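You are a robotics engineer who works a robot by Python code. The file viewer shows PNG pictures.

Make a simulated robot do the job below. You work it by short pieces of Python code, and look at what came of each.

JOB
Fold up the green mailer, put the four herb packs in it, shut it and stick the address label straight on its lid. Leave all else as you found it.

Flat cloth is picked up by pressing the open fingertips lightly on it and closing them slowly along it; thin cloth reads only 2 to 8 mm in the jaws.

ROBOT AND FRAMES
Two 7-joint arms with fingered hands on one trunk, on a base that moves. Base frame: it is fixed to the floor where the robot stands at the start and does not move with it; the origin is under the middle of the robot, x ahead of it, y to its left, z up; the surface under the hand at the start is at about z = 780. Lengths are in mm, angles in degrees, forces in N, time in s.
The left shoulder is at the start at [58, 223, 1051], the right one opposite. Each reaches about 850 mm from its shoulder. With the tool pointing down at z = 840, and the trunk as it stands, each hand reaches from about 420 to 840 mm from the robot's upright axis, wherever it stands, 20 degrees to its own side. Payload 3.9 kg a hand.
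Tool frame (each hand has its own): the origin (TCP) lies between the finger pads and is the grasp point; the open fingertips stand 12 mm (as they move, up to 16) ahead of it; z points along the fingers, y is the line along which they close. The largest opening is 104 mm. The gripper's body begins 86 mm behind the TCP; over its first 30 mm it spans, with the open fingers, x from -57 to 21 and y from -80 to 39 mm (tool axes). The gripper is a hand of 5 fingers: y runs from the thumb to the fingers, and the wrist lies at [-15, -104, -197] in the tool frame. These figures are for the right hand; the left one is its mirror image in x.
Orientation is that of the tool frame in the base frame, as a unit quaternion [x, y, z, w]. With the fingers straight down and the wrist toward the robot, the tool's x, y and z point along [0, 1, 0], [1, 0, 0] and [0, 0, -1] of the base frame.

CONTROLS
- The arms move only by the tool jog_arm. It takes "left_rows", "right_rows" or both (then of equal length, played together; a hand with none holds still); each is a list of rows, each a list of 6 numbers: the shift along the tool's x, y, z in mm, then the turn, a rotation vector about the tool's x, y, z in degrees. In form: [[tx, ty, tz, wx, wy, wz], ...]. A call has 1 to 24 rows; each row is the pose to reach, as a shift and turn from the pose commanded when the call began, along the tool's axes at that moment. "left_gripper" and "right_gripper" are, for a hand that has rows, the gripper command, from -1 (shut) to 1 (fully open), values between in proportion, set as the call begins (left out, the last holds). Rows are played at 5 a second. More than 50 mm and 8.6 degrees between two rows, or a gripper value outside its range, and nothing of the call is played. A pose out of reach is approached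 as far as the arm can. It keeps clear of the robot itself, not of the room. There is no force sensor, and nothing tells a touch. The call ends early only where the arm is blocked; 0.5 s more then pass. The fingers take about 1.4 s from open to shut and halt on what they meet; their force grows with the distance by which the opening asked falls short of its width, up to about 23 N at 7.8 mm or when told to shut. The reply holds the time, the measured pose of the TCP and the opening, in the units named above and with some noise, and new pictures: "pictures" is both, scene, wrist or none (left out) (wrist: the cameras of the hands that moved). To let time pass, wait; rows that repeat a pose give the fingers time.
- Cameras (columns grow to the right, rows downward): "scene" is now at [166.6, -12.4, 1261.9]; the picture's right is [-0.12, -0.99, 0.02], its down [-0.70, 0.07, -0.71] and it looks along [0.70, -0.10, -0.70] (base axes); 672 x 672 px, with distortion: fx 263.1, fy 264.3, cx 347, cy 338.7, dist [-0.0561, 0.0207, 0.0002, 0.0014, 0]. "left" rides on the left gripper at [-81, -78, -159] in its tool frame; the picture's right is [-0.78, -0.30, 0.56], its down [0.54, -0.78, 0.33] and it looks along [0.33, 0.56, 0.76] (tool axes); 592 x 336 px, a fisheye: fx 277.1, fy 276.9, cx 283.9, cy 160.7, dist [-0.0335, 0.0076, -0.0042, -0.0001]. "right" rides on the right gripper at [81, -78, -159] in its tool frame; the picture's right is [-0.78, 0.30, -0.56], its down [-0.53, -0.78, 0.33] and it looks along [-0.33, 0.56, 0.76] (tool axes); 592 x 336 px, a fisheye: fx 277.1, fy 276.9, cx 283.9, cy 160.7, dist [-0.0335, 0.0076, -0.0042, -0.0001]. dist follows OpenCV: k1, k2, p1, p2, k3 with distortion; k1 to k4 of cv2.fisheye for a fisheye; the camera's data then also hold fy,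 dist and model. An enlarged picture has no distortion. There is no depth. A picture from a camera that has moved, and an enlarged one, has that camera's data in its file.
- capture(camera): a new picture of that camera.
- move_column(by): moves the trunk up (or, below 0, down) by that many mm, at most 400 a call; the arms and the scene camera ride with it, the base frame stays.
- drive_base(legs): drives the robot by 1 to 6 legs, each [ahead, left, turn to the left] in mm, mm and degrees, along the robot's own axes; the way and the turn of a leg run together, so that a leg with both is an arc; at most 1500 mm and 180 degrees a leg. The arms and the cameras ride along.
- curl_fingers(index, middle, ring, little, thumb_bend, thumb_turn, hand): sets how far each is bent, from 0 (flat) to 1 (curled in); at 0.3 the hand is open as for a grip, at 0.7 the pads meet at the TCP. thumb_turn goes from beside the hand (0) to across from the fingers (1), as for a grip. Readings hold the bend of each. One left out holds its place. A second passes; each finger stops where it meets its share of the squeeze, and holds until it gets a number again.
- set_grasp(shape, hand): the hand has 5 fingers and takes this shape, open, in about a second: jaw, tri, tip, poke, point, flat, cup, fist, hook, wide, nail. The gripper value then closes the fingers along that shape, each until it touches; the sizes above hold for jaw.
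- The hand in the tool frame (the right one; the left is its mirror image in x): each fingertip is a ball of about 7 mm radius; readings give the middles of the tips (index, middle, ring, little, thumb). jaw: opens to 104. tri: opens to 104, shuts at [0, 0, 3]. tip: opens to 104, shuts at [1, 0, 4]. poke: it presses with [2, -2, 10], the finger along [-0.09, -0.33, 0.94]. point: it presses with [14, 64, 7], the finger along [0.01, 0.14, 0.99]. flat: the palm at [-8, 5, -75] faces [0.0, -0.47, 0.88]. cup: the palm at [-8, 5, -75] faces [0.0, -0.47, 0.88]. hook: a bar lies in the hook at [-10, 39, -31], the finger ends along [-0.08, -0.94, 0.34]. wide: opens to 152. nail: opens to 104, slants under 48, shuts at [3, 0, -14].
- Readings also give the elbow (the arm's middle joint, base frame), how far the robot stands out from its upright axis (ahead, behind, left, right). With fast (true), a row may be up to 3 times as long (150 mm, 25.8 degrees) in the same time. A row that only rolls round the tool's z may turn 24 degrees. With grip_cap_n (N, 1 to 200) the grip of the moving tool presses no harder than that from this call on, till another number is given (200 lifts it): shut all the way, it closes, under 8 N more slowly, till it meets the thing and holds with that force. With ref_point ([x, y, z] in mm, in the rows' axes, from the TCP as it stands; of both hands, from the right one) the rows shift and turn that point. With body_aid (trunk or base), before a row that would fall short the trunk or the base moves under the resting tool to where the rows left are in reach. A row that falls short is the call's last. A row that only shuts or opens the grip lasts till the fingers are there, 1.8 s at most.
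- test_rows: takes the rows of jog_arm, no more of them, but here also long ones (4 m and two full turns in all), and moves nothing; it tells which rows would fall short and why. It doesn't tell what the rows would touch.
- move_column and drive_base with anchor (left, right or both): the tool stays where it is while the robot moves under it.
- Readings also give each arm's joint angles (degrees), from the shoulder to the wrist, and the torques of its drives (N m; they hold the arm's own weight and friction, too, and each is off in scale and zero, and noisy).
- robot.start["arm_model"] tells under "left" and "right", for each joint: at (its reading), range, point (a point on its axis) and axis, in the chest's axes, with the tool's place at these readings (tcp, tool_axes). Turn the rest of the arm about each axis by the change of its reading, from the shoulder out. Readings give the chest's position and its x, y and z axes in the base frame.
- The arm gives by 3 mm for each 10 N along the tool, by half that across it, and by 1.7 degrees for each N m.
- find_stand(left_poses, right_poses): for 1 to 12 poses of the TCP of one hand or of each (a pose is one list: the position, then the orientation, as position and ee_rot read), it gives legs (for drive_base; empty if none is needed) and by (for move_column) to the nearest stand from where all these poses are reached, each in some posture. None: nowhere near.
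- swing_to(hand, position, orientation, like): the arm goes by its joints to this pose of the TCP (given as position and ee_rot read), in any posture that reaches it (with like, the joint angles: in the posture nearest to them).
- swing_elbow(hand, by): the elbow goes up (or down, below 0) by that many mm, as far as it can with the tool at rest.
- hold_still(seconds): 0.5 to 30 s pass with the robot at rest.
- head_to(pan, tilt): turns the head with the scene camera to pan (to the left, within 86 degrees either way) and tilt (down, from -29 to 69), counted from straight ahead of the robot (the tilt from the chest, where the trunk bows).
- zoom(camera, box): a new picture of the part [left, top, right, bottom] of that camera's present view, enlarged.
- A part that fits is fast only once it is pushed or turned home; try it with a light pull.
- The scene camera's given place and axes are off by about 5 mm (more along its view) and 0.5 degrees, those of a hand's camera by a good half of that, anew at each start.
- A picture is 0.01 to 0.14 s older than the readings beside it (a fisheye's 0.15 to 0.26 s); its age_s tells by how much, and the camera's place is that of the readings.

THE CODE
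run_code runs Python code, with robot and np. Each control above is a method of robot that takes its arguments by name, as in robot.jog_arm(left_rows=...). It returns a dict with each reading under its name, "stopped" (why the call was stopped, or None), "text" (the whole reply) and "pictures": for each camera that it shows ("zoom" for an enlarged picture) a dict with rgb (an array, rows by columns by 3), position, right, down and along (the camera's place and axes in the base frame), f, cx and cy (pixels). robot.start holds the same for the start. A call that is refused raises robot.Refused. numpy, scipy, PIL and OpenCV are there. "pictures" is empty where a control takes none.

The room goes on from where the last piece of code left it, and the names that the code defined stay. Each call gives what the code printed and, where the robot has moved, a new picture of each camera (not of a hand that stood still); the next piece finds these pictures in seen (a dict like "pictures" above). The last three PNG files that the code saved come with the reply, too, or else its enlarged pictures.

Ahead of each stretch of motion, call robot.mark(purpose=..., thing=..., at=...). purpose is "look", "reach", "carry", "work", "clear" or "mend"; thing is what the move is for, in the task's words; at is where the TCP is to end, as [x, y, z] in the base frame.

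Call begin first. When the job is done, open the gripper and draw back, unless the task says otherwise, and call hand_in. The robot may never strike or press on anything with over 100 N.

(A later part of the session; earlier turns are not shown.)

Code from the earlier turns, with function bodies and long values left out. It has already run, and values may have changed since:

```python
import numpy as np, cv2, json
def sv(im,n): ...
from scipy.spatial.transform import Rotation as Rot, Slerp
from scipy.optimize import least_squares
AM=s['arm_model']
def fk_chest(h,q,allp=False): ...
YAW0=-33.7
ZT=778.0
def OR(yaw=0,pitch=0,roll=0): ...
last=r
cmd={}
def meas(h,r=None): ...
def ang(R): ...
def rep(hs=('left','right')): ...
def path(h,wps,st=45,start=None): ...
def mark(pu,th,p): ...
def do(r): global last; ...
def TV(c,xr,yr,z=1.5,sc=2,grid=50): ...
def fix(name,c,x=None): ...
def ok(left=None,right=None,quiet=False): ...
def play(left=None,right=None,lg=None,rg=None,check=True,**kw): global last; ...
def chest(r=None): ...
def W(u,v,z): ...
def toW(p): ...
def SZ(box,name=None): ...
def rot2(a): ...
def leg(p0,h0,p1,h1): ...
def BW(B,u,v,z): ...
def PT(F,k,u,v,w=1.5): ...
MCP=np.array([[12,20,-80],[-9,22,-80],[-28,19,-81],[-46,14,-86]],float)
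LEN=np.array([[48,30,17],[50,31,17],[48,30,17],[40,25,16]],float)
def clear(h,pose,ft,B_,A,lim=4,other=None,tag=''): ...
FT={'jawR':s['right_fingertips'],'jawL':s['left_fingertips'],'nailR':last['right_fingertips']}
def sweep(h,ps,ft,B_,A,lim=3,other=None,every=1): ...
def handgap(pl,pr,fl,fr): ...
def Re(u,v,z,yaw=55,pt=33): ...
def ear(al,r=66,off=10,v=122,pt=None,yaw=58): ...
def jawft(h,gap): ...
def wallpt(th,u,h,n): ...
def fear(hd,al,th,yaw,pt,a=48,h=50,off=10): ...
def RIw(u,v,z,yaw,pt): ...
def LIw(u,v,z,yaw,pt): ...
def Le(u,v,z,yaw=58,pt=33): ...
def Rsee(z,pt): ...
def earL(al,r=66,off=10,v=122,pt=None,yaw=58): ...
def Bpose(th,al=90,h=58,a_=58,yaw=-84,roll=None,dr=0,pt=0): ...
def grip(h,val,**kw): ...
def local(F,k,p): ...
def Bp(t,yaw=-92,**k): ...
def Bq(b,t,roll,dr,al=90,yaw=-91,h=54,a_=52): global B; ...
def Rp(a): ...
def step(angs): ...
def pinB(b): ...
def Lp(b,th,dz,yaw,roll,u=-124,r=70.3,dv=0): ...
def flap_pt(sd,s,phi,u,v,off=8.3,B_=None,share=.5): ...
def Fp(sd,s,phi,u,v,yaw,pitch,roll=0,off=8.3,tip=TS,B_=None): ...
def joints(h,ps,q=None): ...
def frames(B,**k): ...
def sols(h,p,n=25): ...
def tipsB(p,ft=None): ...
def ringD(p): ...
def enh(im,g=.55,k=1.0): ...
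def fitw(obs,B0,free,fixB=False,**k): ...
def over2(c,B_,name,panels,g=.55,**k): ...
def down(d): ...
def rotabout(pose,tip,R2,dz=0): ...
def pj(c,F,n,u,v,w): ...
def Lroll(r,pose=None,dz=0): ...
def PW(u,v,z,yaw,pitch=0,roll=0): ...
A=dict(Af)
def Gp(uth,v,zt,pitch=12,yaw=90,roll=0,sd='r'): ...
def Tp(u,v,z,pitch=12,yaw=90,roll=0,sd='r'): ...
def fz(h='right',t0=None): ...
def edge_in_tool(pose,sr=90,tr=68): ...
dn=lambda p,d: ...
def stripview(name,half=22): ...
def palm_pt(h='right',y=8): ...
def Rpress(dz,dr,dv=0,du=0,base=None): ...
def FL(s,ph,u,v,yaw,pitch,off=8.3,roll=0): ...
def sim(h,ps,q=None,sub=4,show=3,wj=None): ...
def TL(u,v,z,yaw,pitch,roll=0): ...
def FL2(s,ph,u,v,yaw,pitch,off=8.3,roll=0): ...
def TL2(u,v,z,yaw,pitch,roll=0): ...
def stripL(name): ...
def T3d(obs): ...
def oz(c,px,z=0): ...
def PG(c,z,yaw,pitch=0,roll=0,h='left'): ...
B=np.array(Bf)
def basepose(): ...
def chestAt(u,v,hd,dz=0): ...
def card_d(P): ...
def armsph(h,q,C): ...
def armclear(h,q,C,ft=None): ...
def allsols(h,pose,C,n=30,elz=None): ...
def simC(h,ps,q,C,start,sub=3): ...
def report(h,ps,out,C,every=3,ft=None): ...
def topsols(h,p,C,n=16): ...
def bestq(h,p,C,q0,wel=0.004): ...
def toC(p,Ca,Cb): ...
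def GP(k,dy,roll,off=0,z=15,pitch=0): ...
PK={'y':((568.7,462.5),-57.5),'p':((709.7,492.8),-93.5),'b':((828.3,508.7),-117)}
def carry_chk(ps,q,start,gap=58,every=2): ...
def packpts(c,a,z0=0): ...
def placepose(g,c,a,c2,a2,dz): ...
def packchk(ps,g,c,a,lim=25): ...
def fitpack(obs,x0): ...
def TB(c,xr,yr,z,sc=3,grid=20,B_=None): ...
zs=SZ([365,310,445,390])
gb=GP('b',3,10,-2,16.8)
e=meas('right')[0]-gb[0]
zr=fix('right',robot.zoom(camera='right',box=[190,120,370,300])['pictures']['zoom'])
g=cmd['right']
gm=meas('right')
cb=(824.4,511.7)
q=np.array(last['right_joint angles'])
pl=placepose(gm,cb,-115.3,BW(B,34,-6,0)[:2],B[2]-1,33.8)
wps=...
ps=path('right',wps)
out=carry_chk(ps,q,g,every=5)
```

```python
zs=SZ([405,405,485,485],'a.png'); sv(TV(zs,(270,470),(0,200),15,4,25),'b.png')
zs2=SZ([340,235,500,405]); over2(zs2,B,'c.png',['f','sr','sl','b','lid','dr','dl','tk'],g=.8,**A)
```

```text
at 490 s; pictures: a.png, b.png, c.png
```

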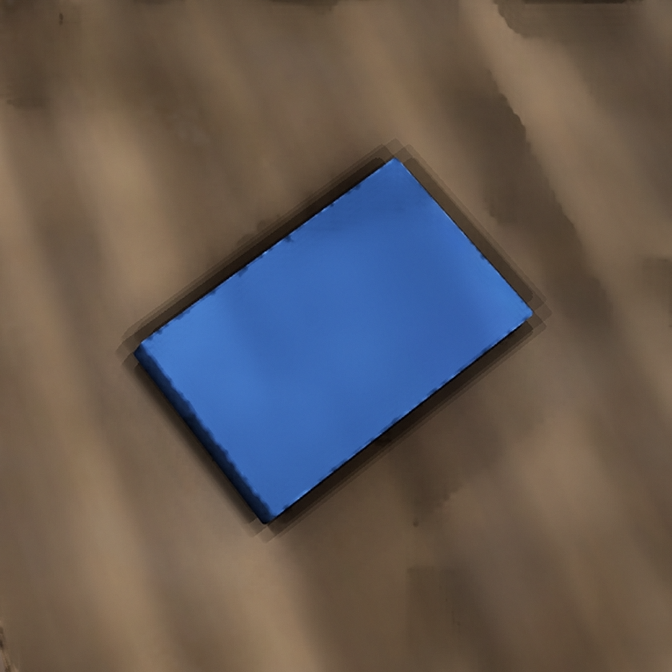

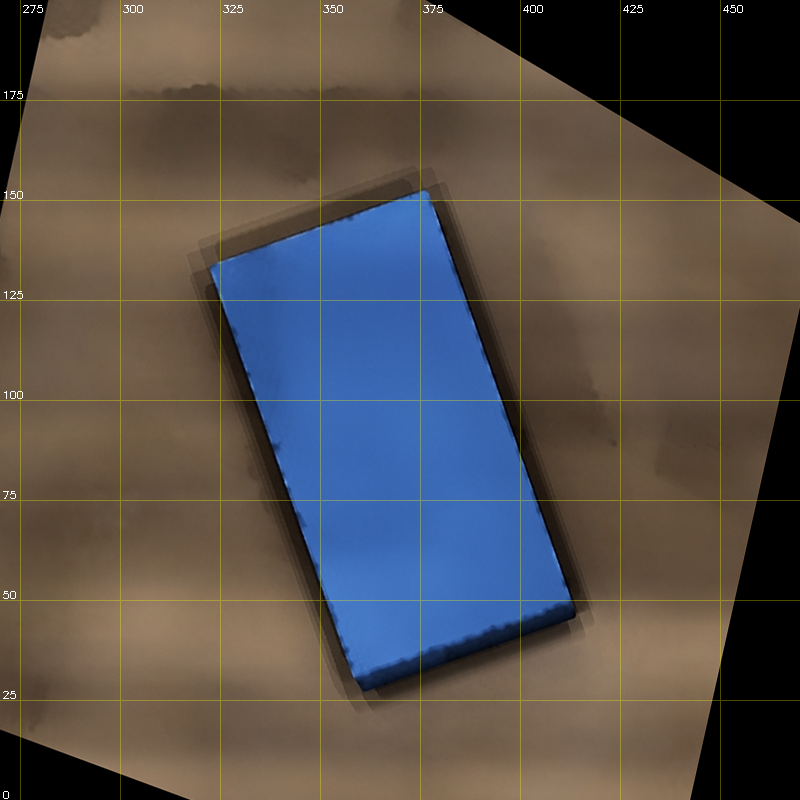

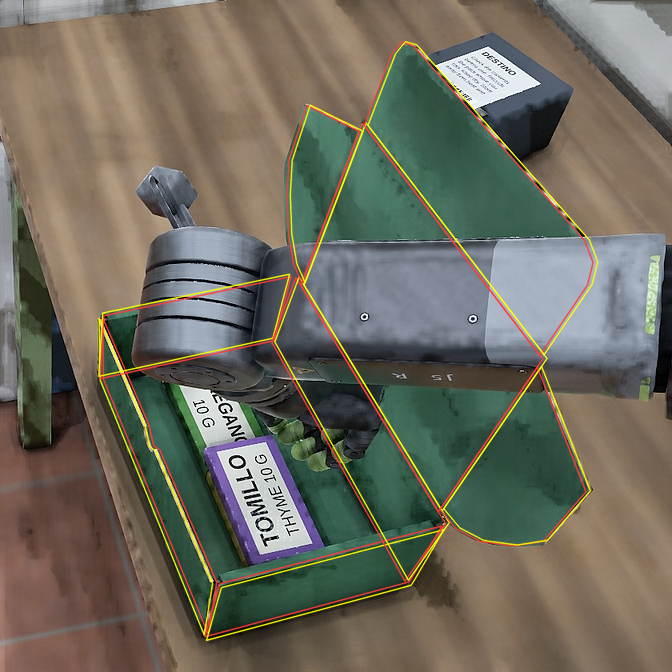

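```python
PK['b']=((368,91.5),-70.6); q=np.array(last['right_joint angles']); g0=cmd['right']
for dy,roll in ((0,0),(6,0),(6,5),(0,8),(10,0)):
    gb=GP('b',dy,roll,0,14,1.5); print(dy,roll); clear('right',gb,jawft('right',78),B,A,lim=40)
    print('   ',bestq('right',gb,chest(),np.array([60,40,-80,110,-100,90,-20.]))[0].round())
```

```text
0 0
 thumbT-table:0 middleT-table:2 indexT-table:3 cam-dr:5 ringT-table:6 middleD-table:8 thumbD-table:8 indexD-table:9 ringD-table:12
    [  69.   38. -117.   99.  -92.   87.   33.]
6 0
 thumbT-table:0 middleT-table:2 indexT-table:3 ringT-table:6 middleD-table:8 thumbD-table:8 indexD-table:9 ringD-table:12 middleM-table:16
    [  69.   37. -116.  100.  -95.   89.   31.]
6 5
 thumbT-table:0 middleT-table:1 ringT-table:4 indexT-table:4 middleD-table:7 thumbD-table:9 ringD-table:10 indexD-table:10 middleM-table:15
    [  67.   36. -116.  101.  -99.   91.   37.]
0 8
 thumbT-table:1 middleT-table:1 ringT-table:2 indexT-table:4 middleD-table:7 ringD-table:8 thumbD-table:9 indexD-table:10 middleM-table:14
    [  67.   35. -115.  100.  -98.   91.   43.]
10 0
 thumbT-table:0 middleT-table:2 indexT-table:3 ringT-table:6 middleD-table:8 thumbD-table:8 indexD-table:9 ringD-table:12 middleM-table:16
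    [  68.   37. -116.  101.  -98.   90.   29.]
at 490 s; pictures: none, as the robot has not moved
```

```python
gb=GP('b',5,4,1,14.3,1.5)
wps=[PW(170,55,150,0,-3,8),PW(290,45,140,-28,-3,8),(gb[0]+(W(0,-12,70)-W(0,0,0)),gb[1]),(gb[0]+[0,0,25],gb[1],25),(gb[0],gb[1],12)]
ps=path('right',wps); out=simC('right',ps,q,chest(),g0); report('right',ps,out,chest(),every=4); sweep('right',ps[:-2],jawft('right',80),B,A,lim=28); print(ok(right=ps))
```

```text
[137.  62. 132.] 2 [78, 27, -104, 95, -128, 99, -27] elb [347. 203. 424.] clr [171, 309] e 0.0
   [260.  48. 142.] -21 [72, 31, -98, 114, -116, 115, 6] elb [371. 223. 399.] clr [131, 211] e 0.0
   [336.  68. 107.] -51 [65, 37, -97, 113, -104, 113, 32] elb [405. 244. 372.] clr [85, 142] e 0.0
   [366.  95.  40.] -66 [57, 41, -97, 104, -105, 104, 35] elb [437. 256. 347.] clr [49, 82] e 0.0
   [366.  95.  15.] -66 [55, 39, -99, 101, -107, 101, 33] elb [436. 248. 336.] clr [47, 74] e 0.0
worst clr 47 margin 0 maxerr 0.0 maxstep 11
12 [366.  95.  40.] thumbT-table:26 middleT-table:27 cam-dr:28
13 [366.  95.  31.] thumbT-table:17 middleT-table:19 indexT-table:21 ringT-table:21 middleD-table:25 thumbD-table:26 indexD-table:27 cam-dr:27 ringD-table:27
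True
at 490 s; pictures: scene
```

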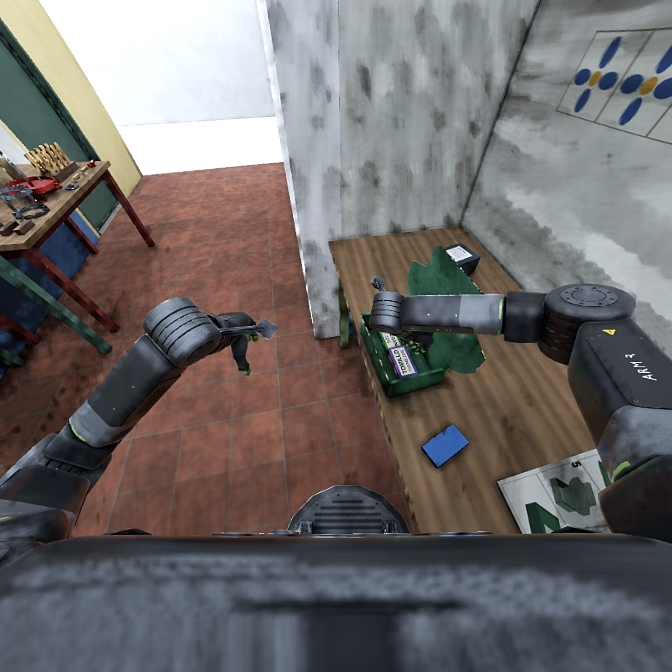

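```python
wps=[PW(170,55,150,0,-6,8),PW(290,45,140,-28,-14,5),(gb[0]+(W(0,-12,70)-W(0,0,0)),OR(-62,-4,4)),(gb[0]+[0,0,25],gb[1],25)]
ps=path('right',wps); sweep('right',ps,jawft('right',80),B,A,lim=22)
mark('mend','herb pack (rosemary)',gb[0]); play(right=ps,rg=0.55); rep()
zr=fix('right',robot.zoom(camera='right',box=[170,120,370,320])['pictures']['zoom'])
sv(enh(TV(zr,(270,470),(0,200),15,4,25),.7),'b.png'); print(armclear('right',np.array(last['right_joint angles']),chest()))
```

```text
t 493.3 stopped None
left tcp [ 142.  -327.   234.6] ypr [82.3 -0.2  0.2] err [-0.6  1.3 -0.4] gap 72.5 bend [0.43, 0.43, 0.43, 0.44, 0.42, 0.99]
   tips [[101.2, -316.2, 231.0], [99.0, -332.3, 231.2], [95.4, -348.3, 234.2], [92.5, -362.8, 246.7], [184.3, -333.6, 231.6]]
   q [27.6, 41.6, -29.8, 134.2, 27.8, -102.8, 51.2] elb [ 337.2 -599.2  277.4] tq [12.92, 6.24, 4.83, 3.14, -0.27, 0.6, -0.01]
right tcp [368.3  96.8  39. ] ypr [-65.3   1.4   4.1] err [ 1.9  1.7 -0.5] gap 79.2 bend [0.39, 0.39, 0.39, 0.39, 0.4, 0.99]
   tips [[408.7, 121.8, 36.1], [416.6, 106.6, 35.4], [422.4, 90.9, 36.9], [430.1, 76.5, 52.5], [324.0, 76.8, 35.2]]
   q [62.0, 40.2, -104.3, 104.6, -101.9, 99.8, 35.8] elb [424.  255.4 363.2] tq [11.53, 2.41, 4.61, 1.49, 0.28, 0.67, 0.12]
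(np.float64(64.2121190855747), np.float64(78.97629957029629), 'indexT', np.float64(511.0403114065434))
at 493 s; pictures: scene, right, b.png
```

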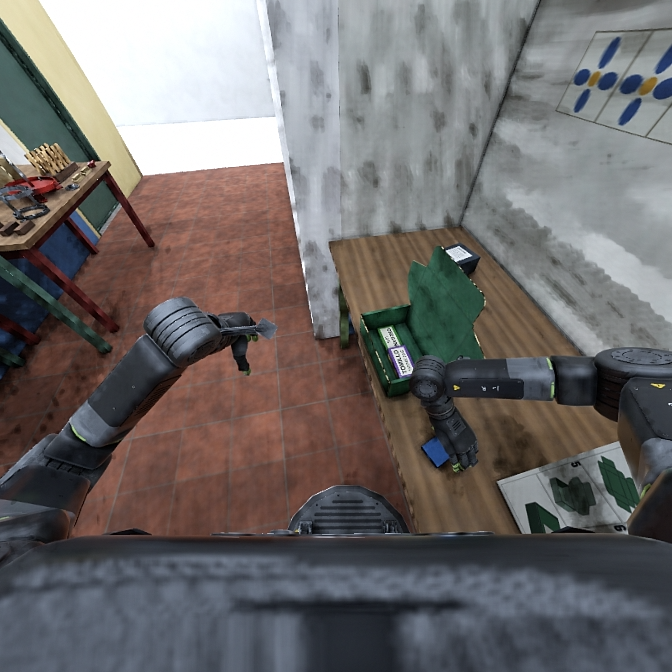

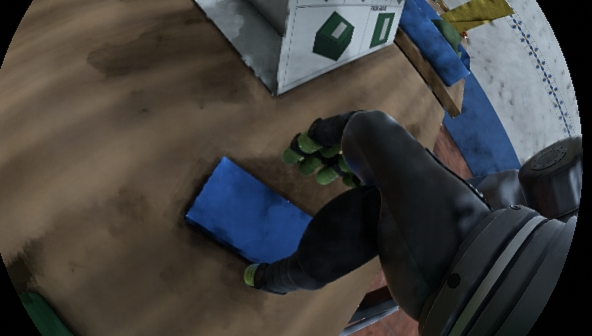

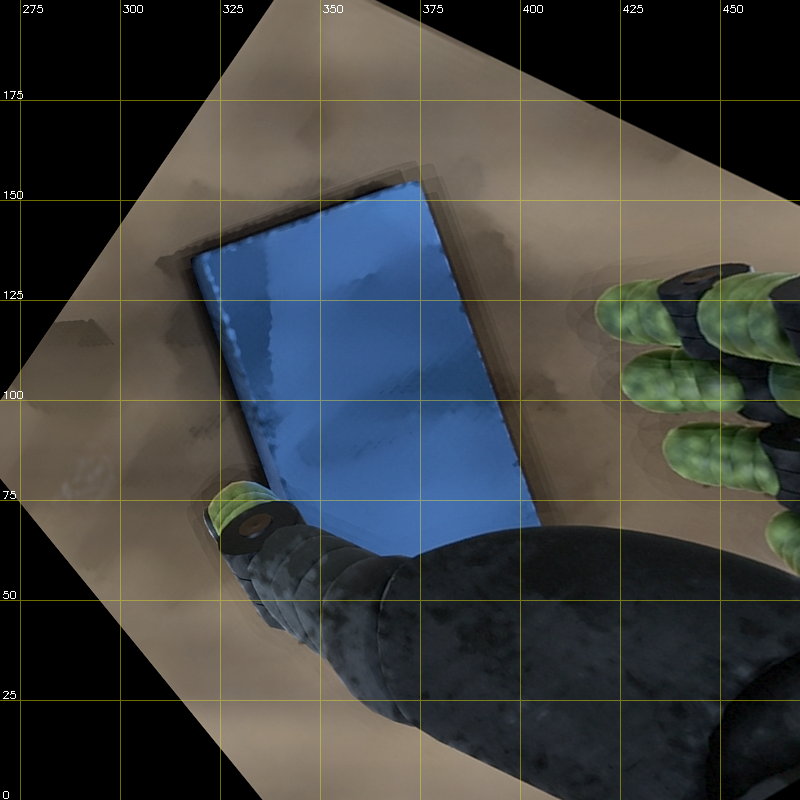

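```python
gb=(gb[0]+(W(-2.5,0,0)-W(0,0,0)),gb[1])
mark('mend','herb pack (rosemary)',gb[0]); play(right=path('right',[(gb[0],gb[1],9)]))
grip('right',-1,grip_cap_n=11); rep(); gm=meas('right'); g=cmd['right']
zr=fix('right',robot.zoom(camera='right',box=[170,120,370,320])['pictures']['zoom'])
sv(enh(TV(zr,(270,470),(0,200),15,4,25),.7),'b.png')
```

```text
t 495.8 stopped None
left tcp [ 141.9 -327.2  234.5] ypr [82.3 -0.2  0.2] err [-0.7  1.1 -0.5] gap 72.5 bend [0.43, 0.43, 0.43, 0.44, 0.42, 0.99]
   tips [[101.1, -316.3, 230.9], [98.9, -332.5, 231.1], [95.4, -348.4, 234.1], [92.4, -362.9, 246.6], [184.2, -333.7, 231.5]]
   q [27.6, 41.6, -29.8, 134.2, 27.8, -102.8, 51.2] elb [ 337.1 -596.1  276.8] tq [12.64, 6.14, 4.88, 3.4, -0.31, 0.57, -0.01]
right tcp [364.3  96.6  14.2] ypr [-65.3   1.4   4. ] err [ 0.4  1.4 -0.3] gap 52.6 bend [0.49, 0.5, 0.51, 0.54, 0.5, 1.0]
   tips [[393.8, 116.4, 11.4], [399.5, 101.2, 10.6], [405.0, 84.6, 12.2], [410.1, 69.9, 23.7], [333.5, 83.7, 10.7]]
   q [60.0, 38.4, -105.0, 100.2, -103.7, 97.4, 34.0] elb [423.6 248.3 352.9] tq [11.24, 2.18, 4.41, 1.27, 0.27, 0.71, 0.08]
at 496 s; pictures: scene, right, b.png
```

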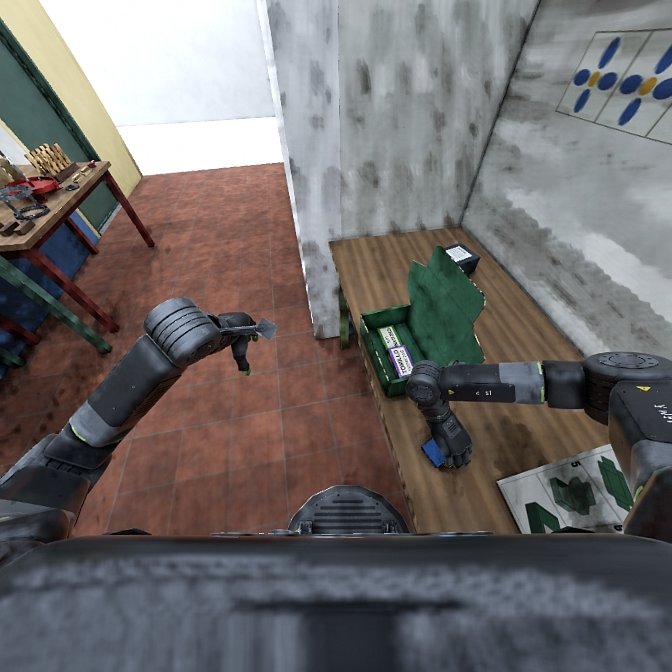

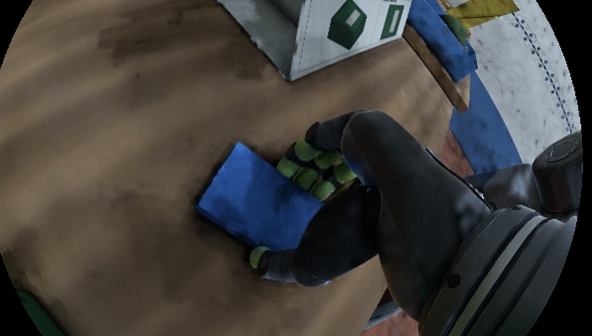

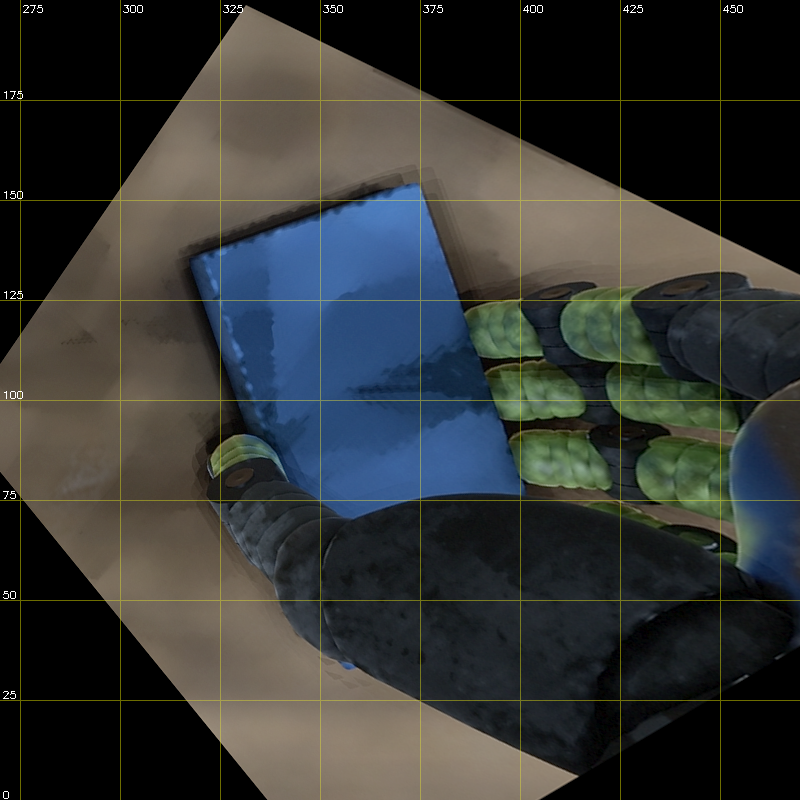

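```python
cb=(365.5,94.5); q=np.array(last['right_joint angles'])
pl=placepose(gm,cb,-71,BW(B,34,-6,0)[:2],B[2]-1,33.6); print(toW(pl[0]),ang(pl[1]))
wps=[(g[0]+[0,0,25],g[1],13),(g[0]+(W(0,-12,70)-W(0,0,0)),OR(-60,-2,4),30),PW(290,50,130,-26,-8,5),PW(175,55,135,2,-2,5),(pl[0]+[0,0,65],pl[1])]
ps=path('right',wps,st=40); out=carry_chk(ps,q,g,every=4); packchk(ps,gm,cb,-71,lim=18)
mark('carry','herb pack (rosemary)',pl[0]); play(right=ps); print(last['right_finger_gap'],toW(meas('right')[0]))
zs3=SZ([375,305,455,385],'b.png')
```

```text
[104.1  63.2  47.8] [7.9 1.4 4. ]
   [364.  95.  27.] -66 [61, 39, -104, 102, -102, 99, 35] elb [423. 250. 358.] clr [64, 79] e 0.0
   [349.  77.  94.] -53 [68, 40, -103, 115, -103, 104, 33] elb [413. 259. 390.] clr [87, 122] e 0.0
   [290.  50. 130.] -26 [76, 35, -105, 118, -111, 105, 12] elb [383. 243. 420.] clr [130, 185] e 0.0
   [175.  55. 135.] 2 [83, 27, -110, 101, -120, 99, -23] elb [345. 206. 448.] clr [188, 280] e 0.0
   [104.  63. 113.] 8 [82, 19, -112, 83, -123, 92, -36] elb [322. 168. 439.] clr [214, 343] e 0.0
worst clr 64 margin 9 maxerr 0.0 maxstep 10
51.2 [106.   63.8 112.2]
at 499 s; pictures: scene, right, b.png
```

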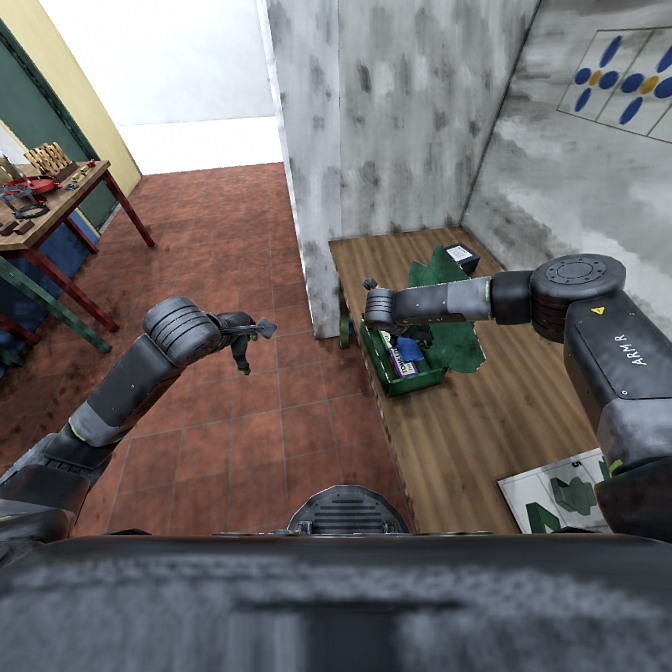

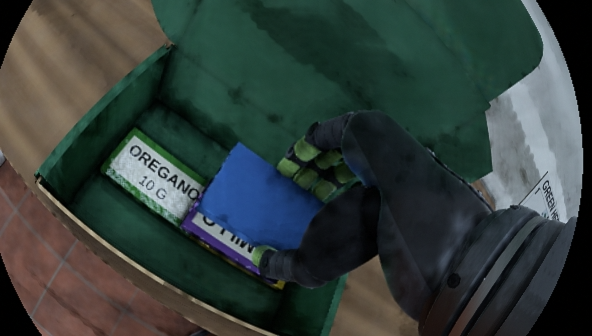

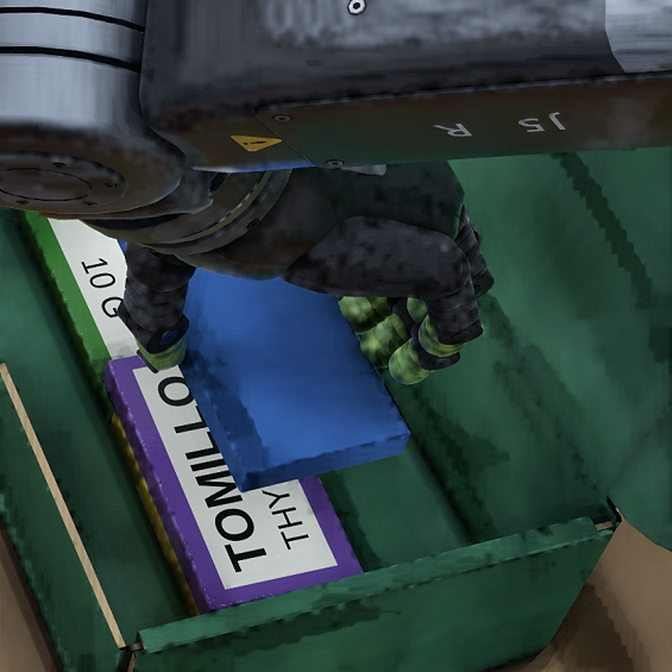

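```python
ps=path('right',[(pl[0]+[0,0,16],pl[1],25),(pl[0]+[0,0,0.5],pl[1],8)])
mark('carry','herb pack (rosemary)',pl[0]); play(right=ps); print(last['right_finger_gap'],toW(meas('right')[0]))
mark('clear','herb pack (rosemary)',pl[0]+[0,0,90]); grip('right',0.42)
play(right=path('right',[(pl[0]+[0,0,25],pl[1],13),(pl[0]+[0,0,90],pl[1],35)])); rep()
zs3=SZ([360,300,450,390],'b.png')
```

```text
51.2 [106.   64.5  48.3]
t 504.4 stopped None
left tcp [ 141.3 -327.6  234.1] ypr [82.3 -0.1  0.1] err [-1.3  0.7 -0.9] gap 72.5 bend [0.43, 0.43, 0.43, 0.44, 0.42, 0.99]
   tips [[100.5, -316.8, 230.5], [98.4, -332.9, 230.7], [94.8, -348.9, 233.6], [91.9, -363.4, 246.2], [183.7, -334.2, 231.1]]
   q [27.8, 41.6, -29.7, 134.4, 28.0, -103.1, 51.2] elb [ 337.3 -595.6  274.9] tq [13.49, 5.62, 4.88, 2.99, -0.28, 0.57, -0.01]
right tcp [105.2  64.9 139.3] ypr [7.8 1.5 4. ] err [1.  1.7 1.5] gap 72.5 bend [0.42, 0.42, 0.42, 0.44, 0.42, 0.99]
   tips [[93.4, 107.6, 136.8], [109.8, 110.3, 135.0], [126.3, 112.1, 138.9], [142.0, 111.6, 149.1], [111.4, 20.0, 134.8]]
   q [87.5, 19.5, -115.3, 86.6, -118.4, 91.9, -34.8] elb [321.5 170.6 466.2] tq [15.93, -0.46, 5.37, -1.59, -0.43, 0.61, 0.03]
at 504 s; pictures: scene, right, b.png
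```

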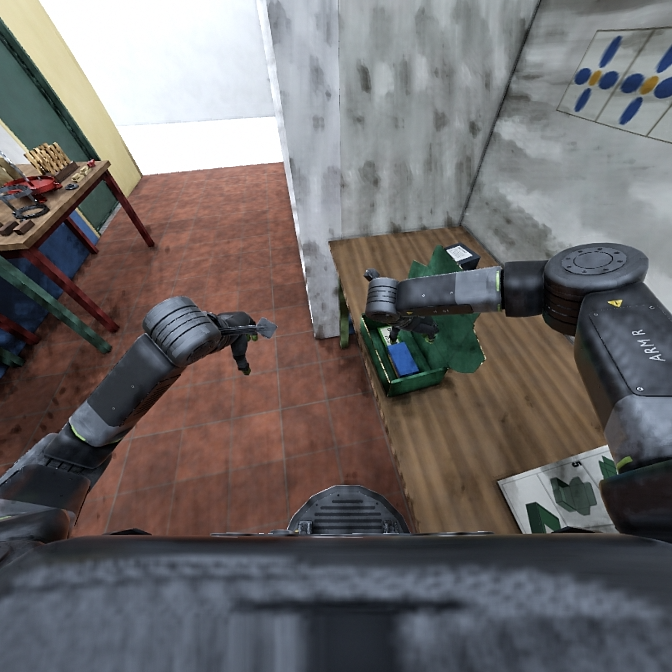

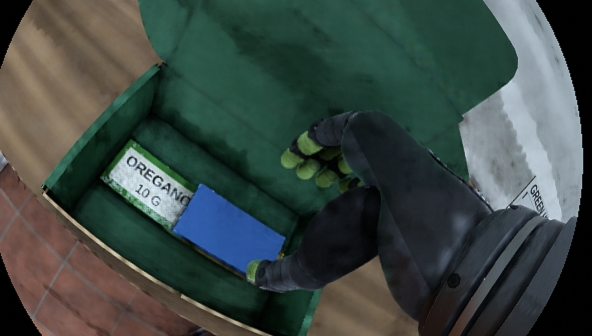

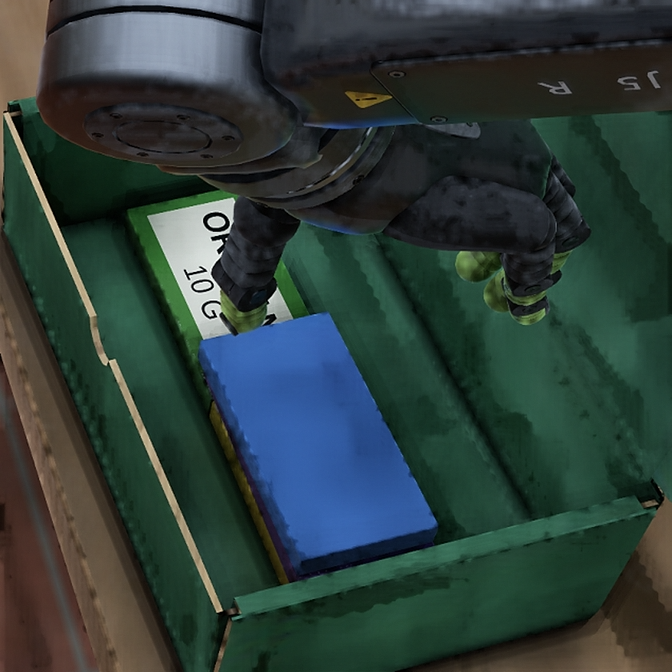

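```python
mark('reach','green mailer (lid flaps)',cmd['left'][0])
do(robot.set_grasp(shape='flat',hand='left')); rep(); print(last['left_fingertips'],last['left_bend'])
print(MCP,LEN)
zs=SZ([130,270,330,420],'a.png')
```

```text
t 505.3 stopped None
left tcp [ 141.5 -327.5  234.4] ypr [82.3 -0.1  0.1] err [-1.1  0.8 -0.6] gap 95.9 bend [0.02, 0.02, 0.05, 0.08, 0.34, 0.13]
   tips [[49.2, -303.0, 255.9], [37.2, -324.5, 250.3], [45.3, -346.7, 251.9], [63.5, -370.1, 263.9], [95.3, -275.1, 279.7]]
   q [27.9, 41.5, -29.7, 134.4, 28.0, -103.1, 51.2] elb [ 337.3 -595.5  276.9] tq [12.81, 6.02, 4.89, 3.57, -0.4, 0.68, 0.0]
right tcp [105.4  65.4 139.5] ypr [7.8 1.5 4. ] err [1.2 2.2 1.7] gap 72.5 bend [0.42, 0.42, 0.42, 0.44, 0.42, 0.99]
   tips [[93.6, 108.1, 137.0], [110.0, 110.9, 135.2], [126.5, 112.6, 139.1], [142.2, 112.1, 149.3], [111.6, 20.5, 135.0]]
   q [87.5, 19.5, -115.4, 86.7, -118.4, 91.9, -34.8] elb [322.  174.5 466.8] tq [16.15, 0.18, 5.45, -1.08, -0.52, 0.68, 0.11]
[[-11.8, 94.7, -21.7], [11.1, 103.7, -16.1], [32.0, 92.7, -17.7], [52.7, 71.5, -29.6], [-45.6, 52.7, -45.5]] [0.02, 0.02, 0.05, 0.08, 0.34, 0.13]
[[ 12.  20. -80.]
 [ -9.  22. -80.]
 [-28.  19. -81.]
 [-46.  14. -86.]] [[48. 30. 17.]
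 [50. 31. 17.]
 [48. 30. 17.]
 [40. 25. 16.]]
at 505 s; pictures: scene, left, a.png
```

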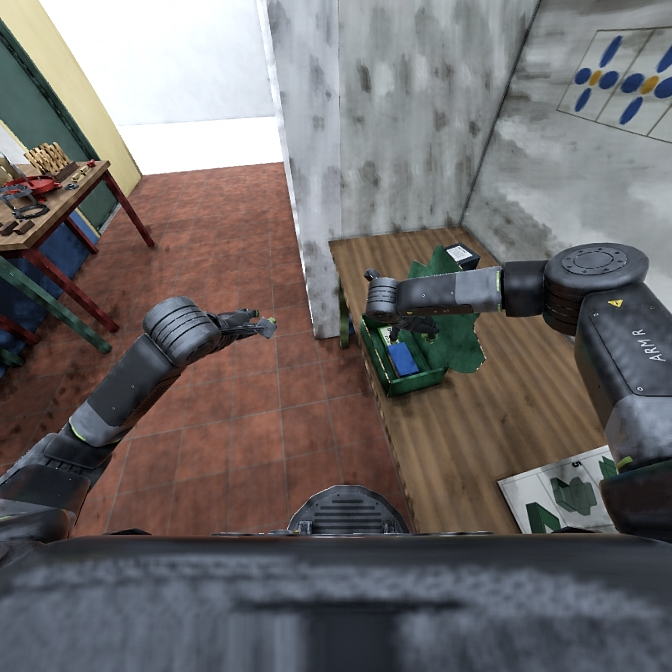

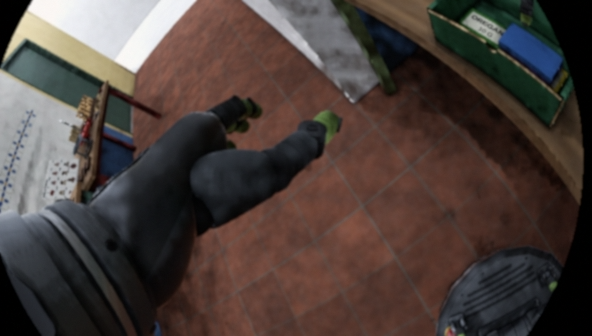

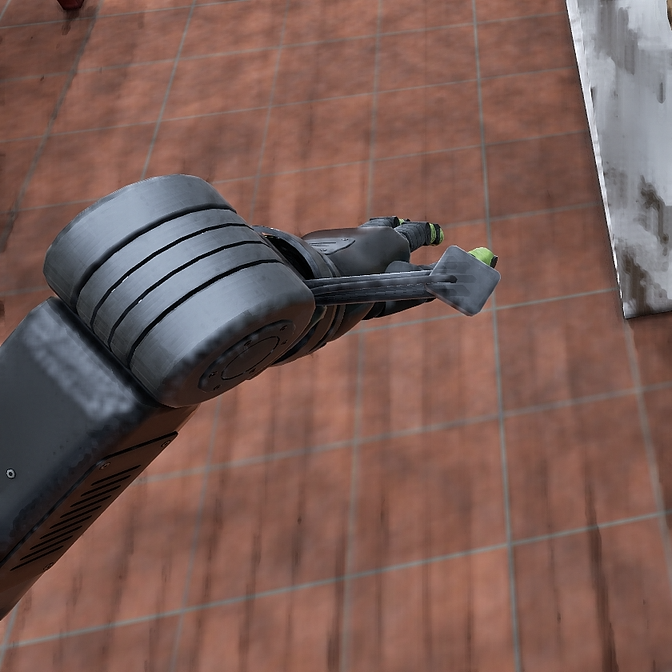

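```python
FT['flatL']=np.array(last['left_fingertips']); FT['flatR']=FT['flatL']*[-1,1,1]
tF=np.array([0,0.79,0.613]); tF/=np.linalg.norm(tF); tN=np.array([0,-tF[2],tF[1]])
def Bdir(d,B_=None):
    b=B if B_ is None else B_; return W(*BW(b,*d))-W(*BW(b,0,0,0))
def FH(h,pt,Fd,Nd,loc,B_=None):
    """flat hand: local point loc=(x,F,N) (right-hand sense) at box point pt; finger direction Fd, palm normal Nd in box axes"""
    b=B if B_ is None else B_
    f=Bdir(Fd,b); f/=np.linalg.norm(f); n=Bdir(Nd,b); n=n-f*(n@f); n/=np.linalg.norm(n)
    R=np.c_[np.cross(f,n),f,n]@np.c_[[1,0,0],tF,tN].T
    l=np.array([loc[0]*(-1 if h=='left' else 1),0,0])+tF*loc[1]+tN*loc[2]
    return (W(*BW(b,*pt))-R@l,R)
def RX(a): return Rot.from_euler('x',a,degrees=True).as_matrix()
def RZ(a): return Rot.from_euler('z',a,degrees=True).as_matrix()
def RY(a): return Rot.from_euler('y',a,degrees=True).as_matrix()
def palmdown(h,pt,yaw=0,up=0,roll=0,loc=(-15,32,-66.5)):
    sg=1 if h=='right' else -1; M=RZ(yaw)@RX(up)@RY(-sg*roll)
    return FH(h,pt,M@[0,1,0],M@[0,0,-1],loc)
def shake(h,pt,toe=20,down=0,roll=10,loc=(-11,33,-68)):
    sg=1 if h=='right' else -1; M=RX(-down)@RZ(sg*toe)@RY(-sg*roll)
    return FH(h,pt,M@[0,1,0],M@[-sg,0,0],loc)
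B0=np.array([0,0,0.])
def LP(k,u,v,w=1.5,**kw):
    a=dict(A);a.update(kw); return PT(frames(B0,**a),k,u,v,w)
print(LP('lid',0,162),LP('tk',0,397),LP('dr',188,279),LP('dr',146,279,0,dr=90),LP('dr',146,279,3,dr=90),LP('tk',0,397,0,tk=100),LP('tr',213,0,0))
PS={'right':[palmdown('right',LP('tk',20,397),10,-12,5),palmdown('right',LP('tk',20,397,0,tk=100,lid=8),10,8,5),
   shake('right',LP('dr',188,279),25),shake('right',LP('dr',146,279,0,dr=90),20,loc=(-11,72,-69.5)),shake('right',LP('dr',146,279,0,dr=90,lid=68),20,52,loc=(-11,72,-69.5)),
   palmdown('right',LP('tk',0,370,-7,tk=60,lid=60),15,-35,0,loc=(-11,72,-76.5)),palmdown('right',LP('tk',0,370,-7,tk=100,lid=72),15,-20,0,loc=(-11,72,-76.5)),palmdown('right',(0,-55,84),15,-15,0,loc=(-11,66,-69))],
 'left':[palmdown('left',(-125,-45,84),-50,-10,5),shake('left',LP('dl',-188,279),25),shake('left',LP('dl',-146,279,0,dl=90),20,loc=(-11,72,-69.5)),shake('left',LP('dl',-146,279,0,dl=90,lid=68),20,52,loc=(-11,72,-69.5)),
   palmdown('left',(-15,90,80),0,-70,0)]}
def natq(h,p,C,q0,wq=0.01):
    rg=np.array(AM[h]['range']); pc=C[1].T@(p[0]-C[0]); Rc=C[1].T@p[1]
    def f(q):
        pp,RR=fk_chest(h,q); return np.r_[pp-pc,Rot.from_matrix(RR@Rc.T).as_rotvec()*200,(q-q0)*wq,0.6*((q-rg.mean(1))/(rg[:,1]-rg[:,0])*2)**5]
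    r=least_squares(f,np.clip(np.array(q0,float),rg[:,0]+1,rg[:,1]-1),bounds=(rg[:,0],rg[:,1]),max_nfev=80); return r.x,np.linalg.norm(r.fun[:6])
print(AM['left']['range'])
for vv in (-450,-490):
    s=BW(B,0,vv,0); Cs=chestAt(s[0],s[1],B[2]); print('stand',np.round(s))
    for h in PS:
        q=np.array([20,25,0,100,0,0,0.]) if h=='right' else np.array([27,41,-30,110,28,-60,51.])
        for p in PS[h]:
            q,e=natq(h,p,Cs,q); S,el,wr=armsph(h,q,Cs); print(' ',h,q.round().astype(int).tolist(),round(e,1),'el',el.round(),'wr',wr.round())
```

```text
[ 0.  88.4 81.7] [  0.  108.4 315.8] [188.   98.4 198.3] [117.5  68.5 200.8] [114.5  68.5 200.8] [  0.   28.3 237. ] [126.    0.   83.9]
[[-66.0, 170.0], [-23.0, 147.0], [-147.0, 147.0], [2.0, 144.0], [-164.0, 164.0], [-115.0, 115.0], [-172.0, 172.0]]
stand [  97. -381.    0.]
  right [21, -6, -28, 114, -16, -75, 13] 0.0 el [ 270. -228.  192.] wr [135. -42. 389.]
  right [-9, 3, -35, 113, -54, -33, 44] 0.0 el [ 325. -391.  164.] wr [ 144. -155.  219.]
  right [16, 47, -41, 96, 5, 12, 121] 0.0 el [ 546. -268.  271.] wr [387. -20. 199.]
  right [-2, 36, -30, 112, -3, -3, 113] 0.0 el [ 501. -340.  218.] wr [ 315. -101.  201.]
  right [11, 49, -38, 128, 44, -51, 120] 0.0 el [ 555. -285.  274.] wr [ 315. -103.  306.]
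  right [37, 26, -86, 138, 0, -102, 74] 0.0 el [ 434. -169.  247.] wr [ 149. -227.  332.]
  right [29, 30, -97, 122, -29, -82, 85] 0.0 el [ 459. -211.  232.] wr [ 160. -250.  209.]
  right [28, 30, -95, 114, -35, -75, 89] 0.0 el [ 456. -212.  230.] wr [ 158. -227.  176.]
  left [14, 56, -60, 103, 6, 2, 30] 0.0 el [-390. -340.  297.] wr [-214. -141.  150.]
  left [25, 53, -57, 96, 46, 15, 86] 0.0 el [-382. -297.  302.] wr [-231.  -55.  198.]
  left [25, 53, -69, 112, 106, 27, 21] 0.0 el [-380. -299.  298.] wr [-150. -127.  201.]
  left [101, 46, -147, 128, 164, 29, 42] 0.5 el [-366. -159.  516.] wr [-150. -129.  305.]
  left [96, -3, -141, 68, 116, -45, 59] 0.0 el [-115.  -55.  507.] wr [ 55. 100. 310.]
stand [ 100. -421.    0.]
  right [26, -5, -26, 106, -13, -72, 13] 0.0 el [ 272. -240.  206.] wr [135. -42. 389.]
  right [-4, -1, -30, 108, -48, -30, 39] 0.0 el [ 306. -404.  162.] wr [ 144. -155.  219.]
  right [10, 5, 10, 88, 83, -51, 4] 0.1 el [ 351. -320.  172.] wr [387. -20. 198.]
  right [-4, 0, 2, 106, 72, -39, 11] 0.0 el [ 320. -402.  162.] wr [ 315. -101.  201.]
  right [1, 3, 0, 121, 38, -86, 78] 0.0 el [ 339. -369.  163.] wr [ 315. -103.  306.]
  right [10, 16, -54, 133, -9, -96, 41] 0.0 el [ 391. -324.  178.] wr [ 149. -227.  332.]
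  right [2, 24, -60, 119, -30, -64, 57] 0.0 el [ 437. -371.  184.] wr [ 160. -250.  209.]
  right [4, 23, -59, 111, -35, -55, 62] 0.0 el [ 430. -362.  183.] wr [ 158. -227.  176.]
  left [25, 54, -68, 97, 7, 3, 34] 0.0 el [-382. -343.  302.] wr [-214. -141.  150.]
  left [35, 50, -65, 88, 45, 17, 92] 0.0 el [-371. -299.  311.] wr [-231.  -55.  198.]
  left [35, 50, -75, 106, 106, 27, 27] 0.0 el [-372. -305.  308.] wr [-150. -127.  201.]
  left [102, 42, -146, 121, 164, 23, 46] 0.0 el [-351. -187.  525.] wr [-150. -129.  306.]
  left [91, -4, -138, 53, 119, -51, 49] 0.0 el [-104.  -95.  478.] wr [ 55. 100. 310.]
at 505 s; pictures: none, as the robot has not moved
```

```python
s=BW(B,0,-465,0); C3=chestAt(s[0],s[1],B[2]); C=chest(); q=np.array(last['right_joint angles']); g0=cmd['right']
ready=palmdown('right',(40,0,330),15,-12,5)
P1=toC(ready,C3,C); print(toW(P1[0]).round(),ang(P1[1]).round())
ps=path('right',[(W(130,10,200),OR(25,15,0)),P1]); out=simC('right',ps,q,C,g0); report('right',ps,out,C,every=3); sweep('right',ps,FT['flatR'],B,A,lim=25,other=('left',cmd['left'],FT['flatL']))
q1=out[-1][0]; prev=ready
for p in PS['right']:
    ps=path('right',[p],start=prev); out=simC('right',ps,q1,C3,prev); q1=out[-1][0]; prev=p
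    rg=np.array(AM['right']['range']); print(q1.round().astype(int).tolist(),'el',armsph('right',q1,C3)[1].round(),'margin',round(min(np.minimum(x-rg[:,0],rg[:,1]-x).min() for x,e in out)),'err',round(max(e for x,e in out),1),'min q6',round(min(abs(x[5]) for x,e in out)))
```

```text
[171. -74. 271.] [94. 26. -5.]
   [113.  45. 159.] 14 [90, 17, -117, 91, -120, 96, -35] elb [312. 158. 480.] clr [251, 356] e 0.0
   [135.   1. 208.] 33 [97, 12, -120, 105, -125, 102, -38] elb [302. 132. 518.] clr [289, 388] e 0.0
   [148. -27. 231.] 56 [103, 13, -125, 119, -138, 96, -43] elb [310. 140. 550.] clr [300, 410] e 0.0
   [162. -55. 255.] 78 [109, 16, -131, 130, -153, 87, -50] elb [325. 154. 583.] clr [308, 393] e 0.0
   [171. -74. 271.] 94 [115, 18, -136, 135, -164, 76, -54] elb [340. 162. 612.] clr [316, 374] e 0.0
worst clr 251 margin 0 maxerr 0.0 maxstep 6
0 [113.  45. 159.] middleT-lid:11 middleD-lid:17 ringT-lid:18 ringD-lid:24
[111, 13, -134, 111, -157, 64, -59] el [359. -63. 593.] margin 2 err 0.0 min q6 64
[94, -9, -147, 111, -164, 101, -34] el [237. -54. 498.] margin 0 err 34.9 min q6 74
[25, 50, -53, 93, -147, -14, -82] el [ 555. -254.  294.] margin 0 err 118.6 min q6 2
[0, 34, -30, 110, -154, 3, -96] el [ 495. -345.  214.] margin 10 err 0.0 min q6 3
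[6, 39, -26, 125, -134, 60, -71] el [ 516. -318.  233.] margin 12 err 0.0 min q6 12
[68, 23, -111, 136, -164, 95, -76] el [412. -81. 369.] margin 0 err 0.0 min q6 62
[82, -8, -147, 120, -164, 94, -34] el [247. -57. 430.] margin 0 err 23.7 min q6 87
[81, -8, -147, 112, -164, 91, -36] el [246. -60. 420.] margin 0 err 36.7 min q6 91
at 505 s; pictures: none, as the robot has not moved
```

```python
def qpose(h,q,C):
    p,R=fk_chest(h,q); return (C[0]+C[1]@p,C[1]@R)
R0_=PW(215,-90,225,35,0,0)
psR=path('right',[(W(135,25,175),OR(15,0,2)),R0_]); out=simC('right',psR,q,C,g0); report('right',psR,out,C,every=3); sweep('right',psR,jawft('right',72),B,A,lim=25,other=('left',cmd['left'],FT['flatL']))
qa=out[-1][0]
ready=palmdown('right',(50,-10,340),15,-12,5); P1=toC(ready,C3,C)
qb,e=natq('right',P1,C,np.array([15,15,-40,125,-16,-75,25.])); print(qb.round(),e,armsph('right',qb,C)[1].round())
sw=[qpose('right',qa+(qb-qa)*t,C) for t in np.linspace(0,1,11)]
for p,t in zip(sw,np.linspace(0,1,11)): print(toW(p[0]).round(),toW(p[0]+p[1]@FT['flatR'][1]).round(),'el',armsph('right',qa+(qb-qa)*t,C)[1].round())
sweep('right',sw,FT['flatR'],B,A,lim=60,other=('left',cmd['left'],FT['flatL']))
x,y,h0=last['robot x, y, heading']; lg_=leg((x,y),h0,W(s[0],s[1],0)[:2],B[2]+YAW0); print(lg_)
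pp=np.array([x,y]);hh=h0
for i in range(11):
    w_=toW([pp[0],pp[1],ZT]); Ci=chestAt(w_[0],w_[1],hh-YAW0); pr=toC(P1,C,Ci); pl_=toC(cmd['left'],C,Ci)
    print(w_[:2].round(),round(hh-YAW0),'R',toW(pr[0]+pr[1]@FT['flatR'][1]).round(),'L',toW(pl_[0]+pl_[1]@FT['flatL'][1]).round(),[round(x_) for x_ in armclear('right',qb,Ci)[:2]],armsph('right',qb,Ci)[1].round())
    for k in range(20):
        pp=pp+rot2(hh+lg_[2]/400)@np.array(lg_[:2])/200; hh+=lg_[2]/200
```

```text
[120.  44. 156.] 11 [89, 20, -115, 92, -117, 94, -35] elb [320. 172. 479.] clr [238, 347] e 0.0
   [175. -33. 200.] 25 [94, 16, -112, 108, -114, 99, -34] elb [310. 154. 505.] clr [271, 359] e 0.0
   [215. -90. 225.] 35 [96, 10, -109, 115, -112, 103, -32] elb [298. 120. 518.] clr [295, 383] e 0.0
worst clr 238 margin 12 maxerr 0.0 maxstep 6
4 [195. -61. 212.] wrist-OTHER:24
5 [215. -90. 225.] cam-OTHER:2 wrist-OTHER:13 camarm-OTHER:17
[ 19.  12. -37. 138.  -7. -89.  22.] 0.003028874516404941 [504.  94. 189.]
[215. -90. 225.] [165.   1. 241.] el [298. 120. 518.]
[ 294. -203.  202.] [ 250. -117.  160.] el [297. 121. 477.]
[ 367. -304.  247.] [ 351. -244.  161.] el [302. 121. 435.]
[ 404. -369.  341.] [ 430. -350.  241.] el [311. 120. 395.]
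[ 393. -389.  451.] [ 457. -411.  369.] el [326. 118. 356.]
[ 338. -364.  537.] [ 421. -418.  502.] el [346. 116. 319.]
[ 259. -306.  574.] [ 335. -375.  595.] el [370. 113. 285.]
[ 184. -233.  551.] [ 229. -299.  620.] el [398. 109. 255.]
[ 138. -162.  479.] [ 136. -210.  573.] el [431. 104. 228.]
[ 137. -105.  380.] [  87. -129.  470.] el [466.  99. 206.]
[183. -66. 281.] [ 96. -66. 341.] el [504.  94. 189.]
0 [215. -90. 225.] cam-OTHER:2 wrist-OTHER:13 camarm-OTHER:17 flange-OTHER:40
1 [ 294. -203.  202.] cam-OTHER:-31 camarm-OTHER:-13 wrist-OTHER:14 flange-OTHER:28 palm-OTHER:60
2 [ 367. -304.  247.] cam-OTHER:-47 camarm-OTHER:-22 wrist-OTHER:22 flange-OTHER:30 palm-OTHER:54
3 [ 404. -369.  341.] cam-OTHER:-42 camarm-OTHER:-14 wrist-OTHER:33 flange-OTHER:39
4 [ 393. -389.  451.] cam-OTHER:-28 camarm-OTHER:-2 wrist-OTHER:44 flange-OTHER:49 thenar-OTHER:53 thumbP-OTHER:55
5 [ 338. -364.  537.] cam-OTHER:-12 camarm-OTHER:13 thenar-OTHER:35 thumbP-OTHER:37 thumbD-OTHER:41 thumbT-OTHER:47 palm-OTHER:54 indexP-OTHER:55 wrist-OTHER:56
6 [ 259. -306.  574.] cam-OTHER:7 camarm-OTHER:29 thumbT-OTHER:34 thumbD-OTHER:34 thumbP-OTHER:36 thenar-OTHER:40 indexP-OTHER:54 palm-OTHER:55
7 [ 184. -233.  551.] cam-OTHER:25 camarm-OTHER:46 thumbT-OTHER:47 thumbD-OTHER:51 thumbP-OTHER:57
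8 [ 138. -162.  479.] cam-OTHER:43
[173.12623107866497, 519.2740826185048, -74.38639609470158]
[ 571. -206.] 78 R [ 96. -66. 341.] L [  38. -325.  251.] [101, 369] [504.  94. 189.]
[ 540. -251.] 70 R [ 87. -51. 341.] L [  -4. -300.  251.] [135, 388] [513.  55. 189.]
[ 503. -292.] 63 R [ 81. -34. 341.] L [ -42. -270.  251.] [170, 406] [516.  16. 189.]
[ 462. -327.] 55 R [ 76. -17. 341.] L [ -76. -235.  251.] [204, 423] [514. -24. 189.]
[ 416. -357.] 48 R [ 73.   0. 341.] L [-106. -196.  251.] [239, 429] [507. -63. 189.]
[ 367. -381.] 40 R [ 73.  18. 341.] L [-130. -154.  251.] [272, 433] [ 495. -101.  189.]
[ 315. -398.] 33 R [ 75.  35. 341.] L [-148. -109.  251.] [303, 437] [ 478. -137.  189.]
[ 261. -408.] 26 R [ 80.  52. 341.] L [-161.  -61.  251.] [333, 434] [ 457. -171.  189.]
[ 206. -411.] 18 R [ 86.  69. 341.] L [-167.  -13.  251.] [362, 425] [ 431. -201.  189.]
[ 152. -407.] 11 R [ 95.  84. 341.] L [-167.   36.  251.] [390, 416] [ 402. -228.  189.]
[  98. -396.] 3 R [105.  98. 341.] L [-160.   84.  251.] [417, 406] [ 369. -251.  189.]
at 505 s; pictures: none, as the robot has not moved
```

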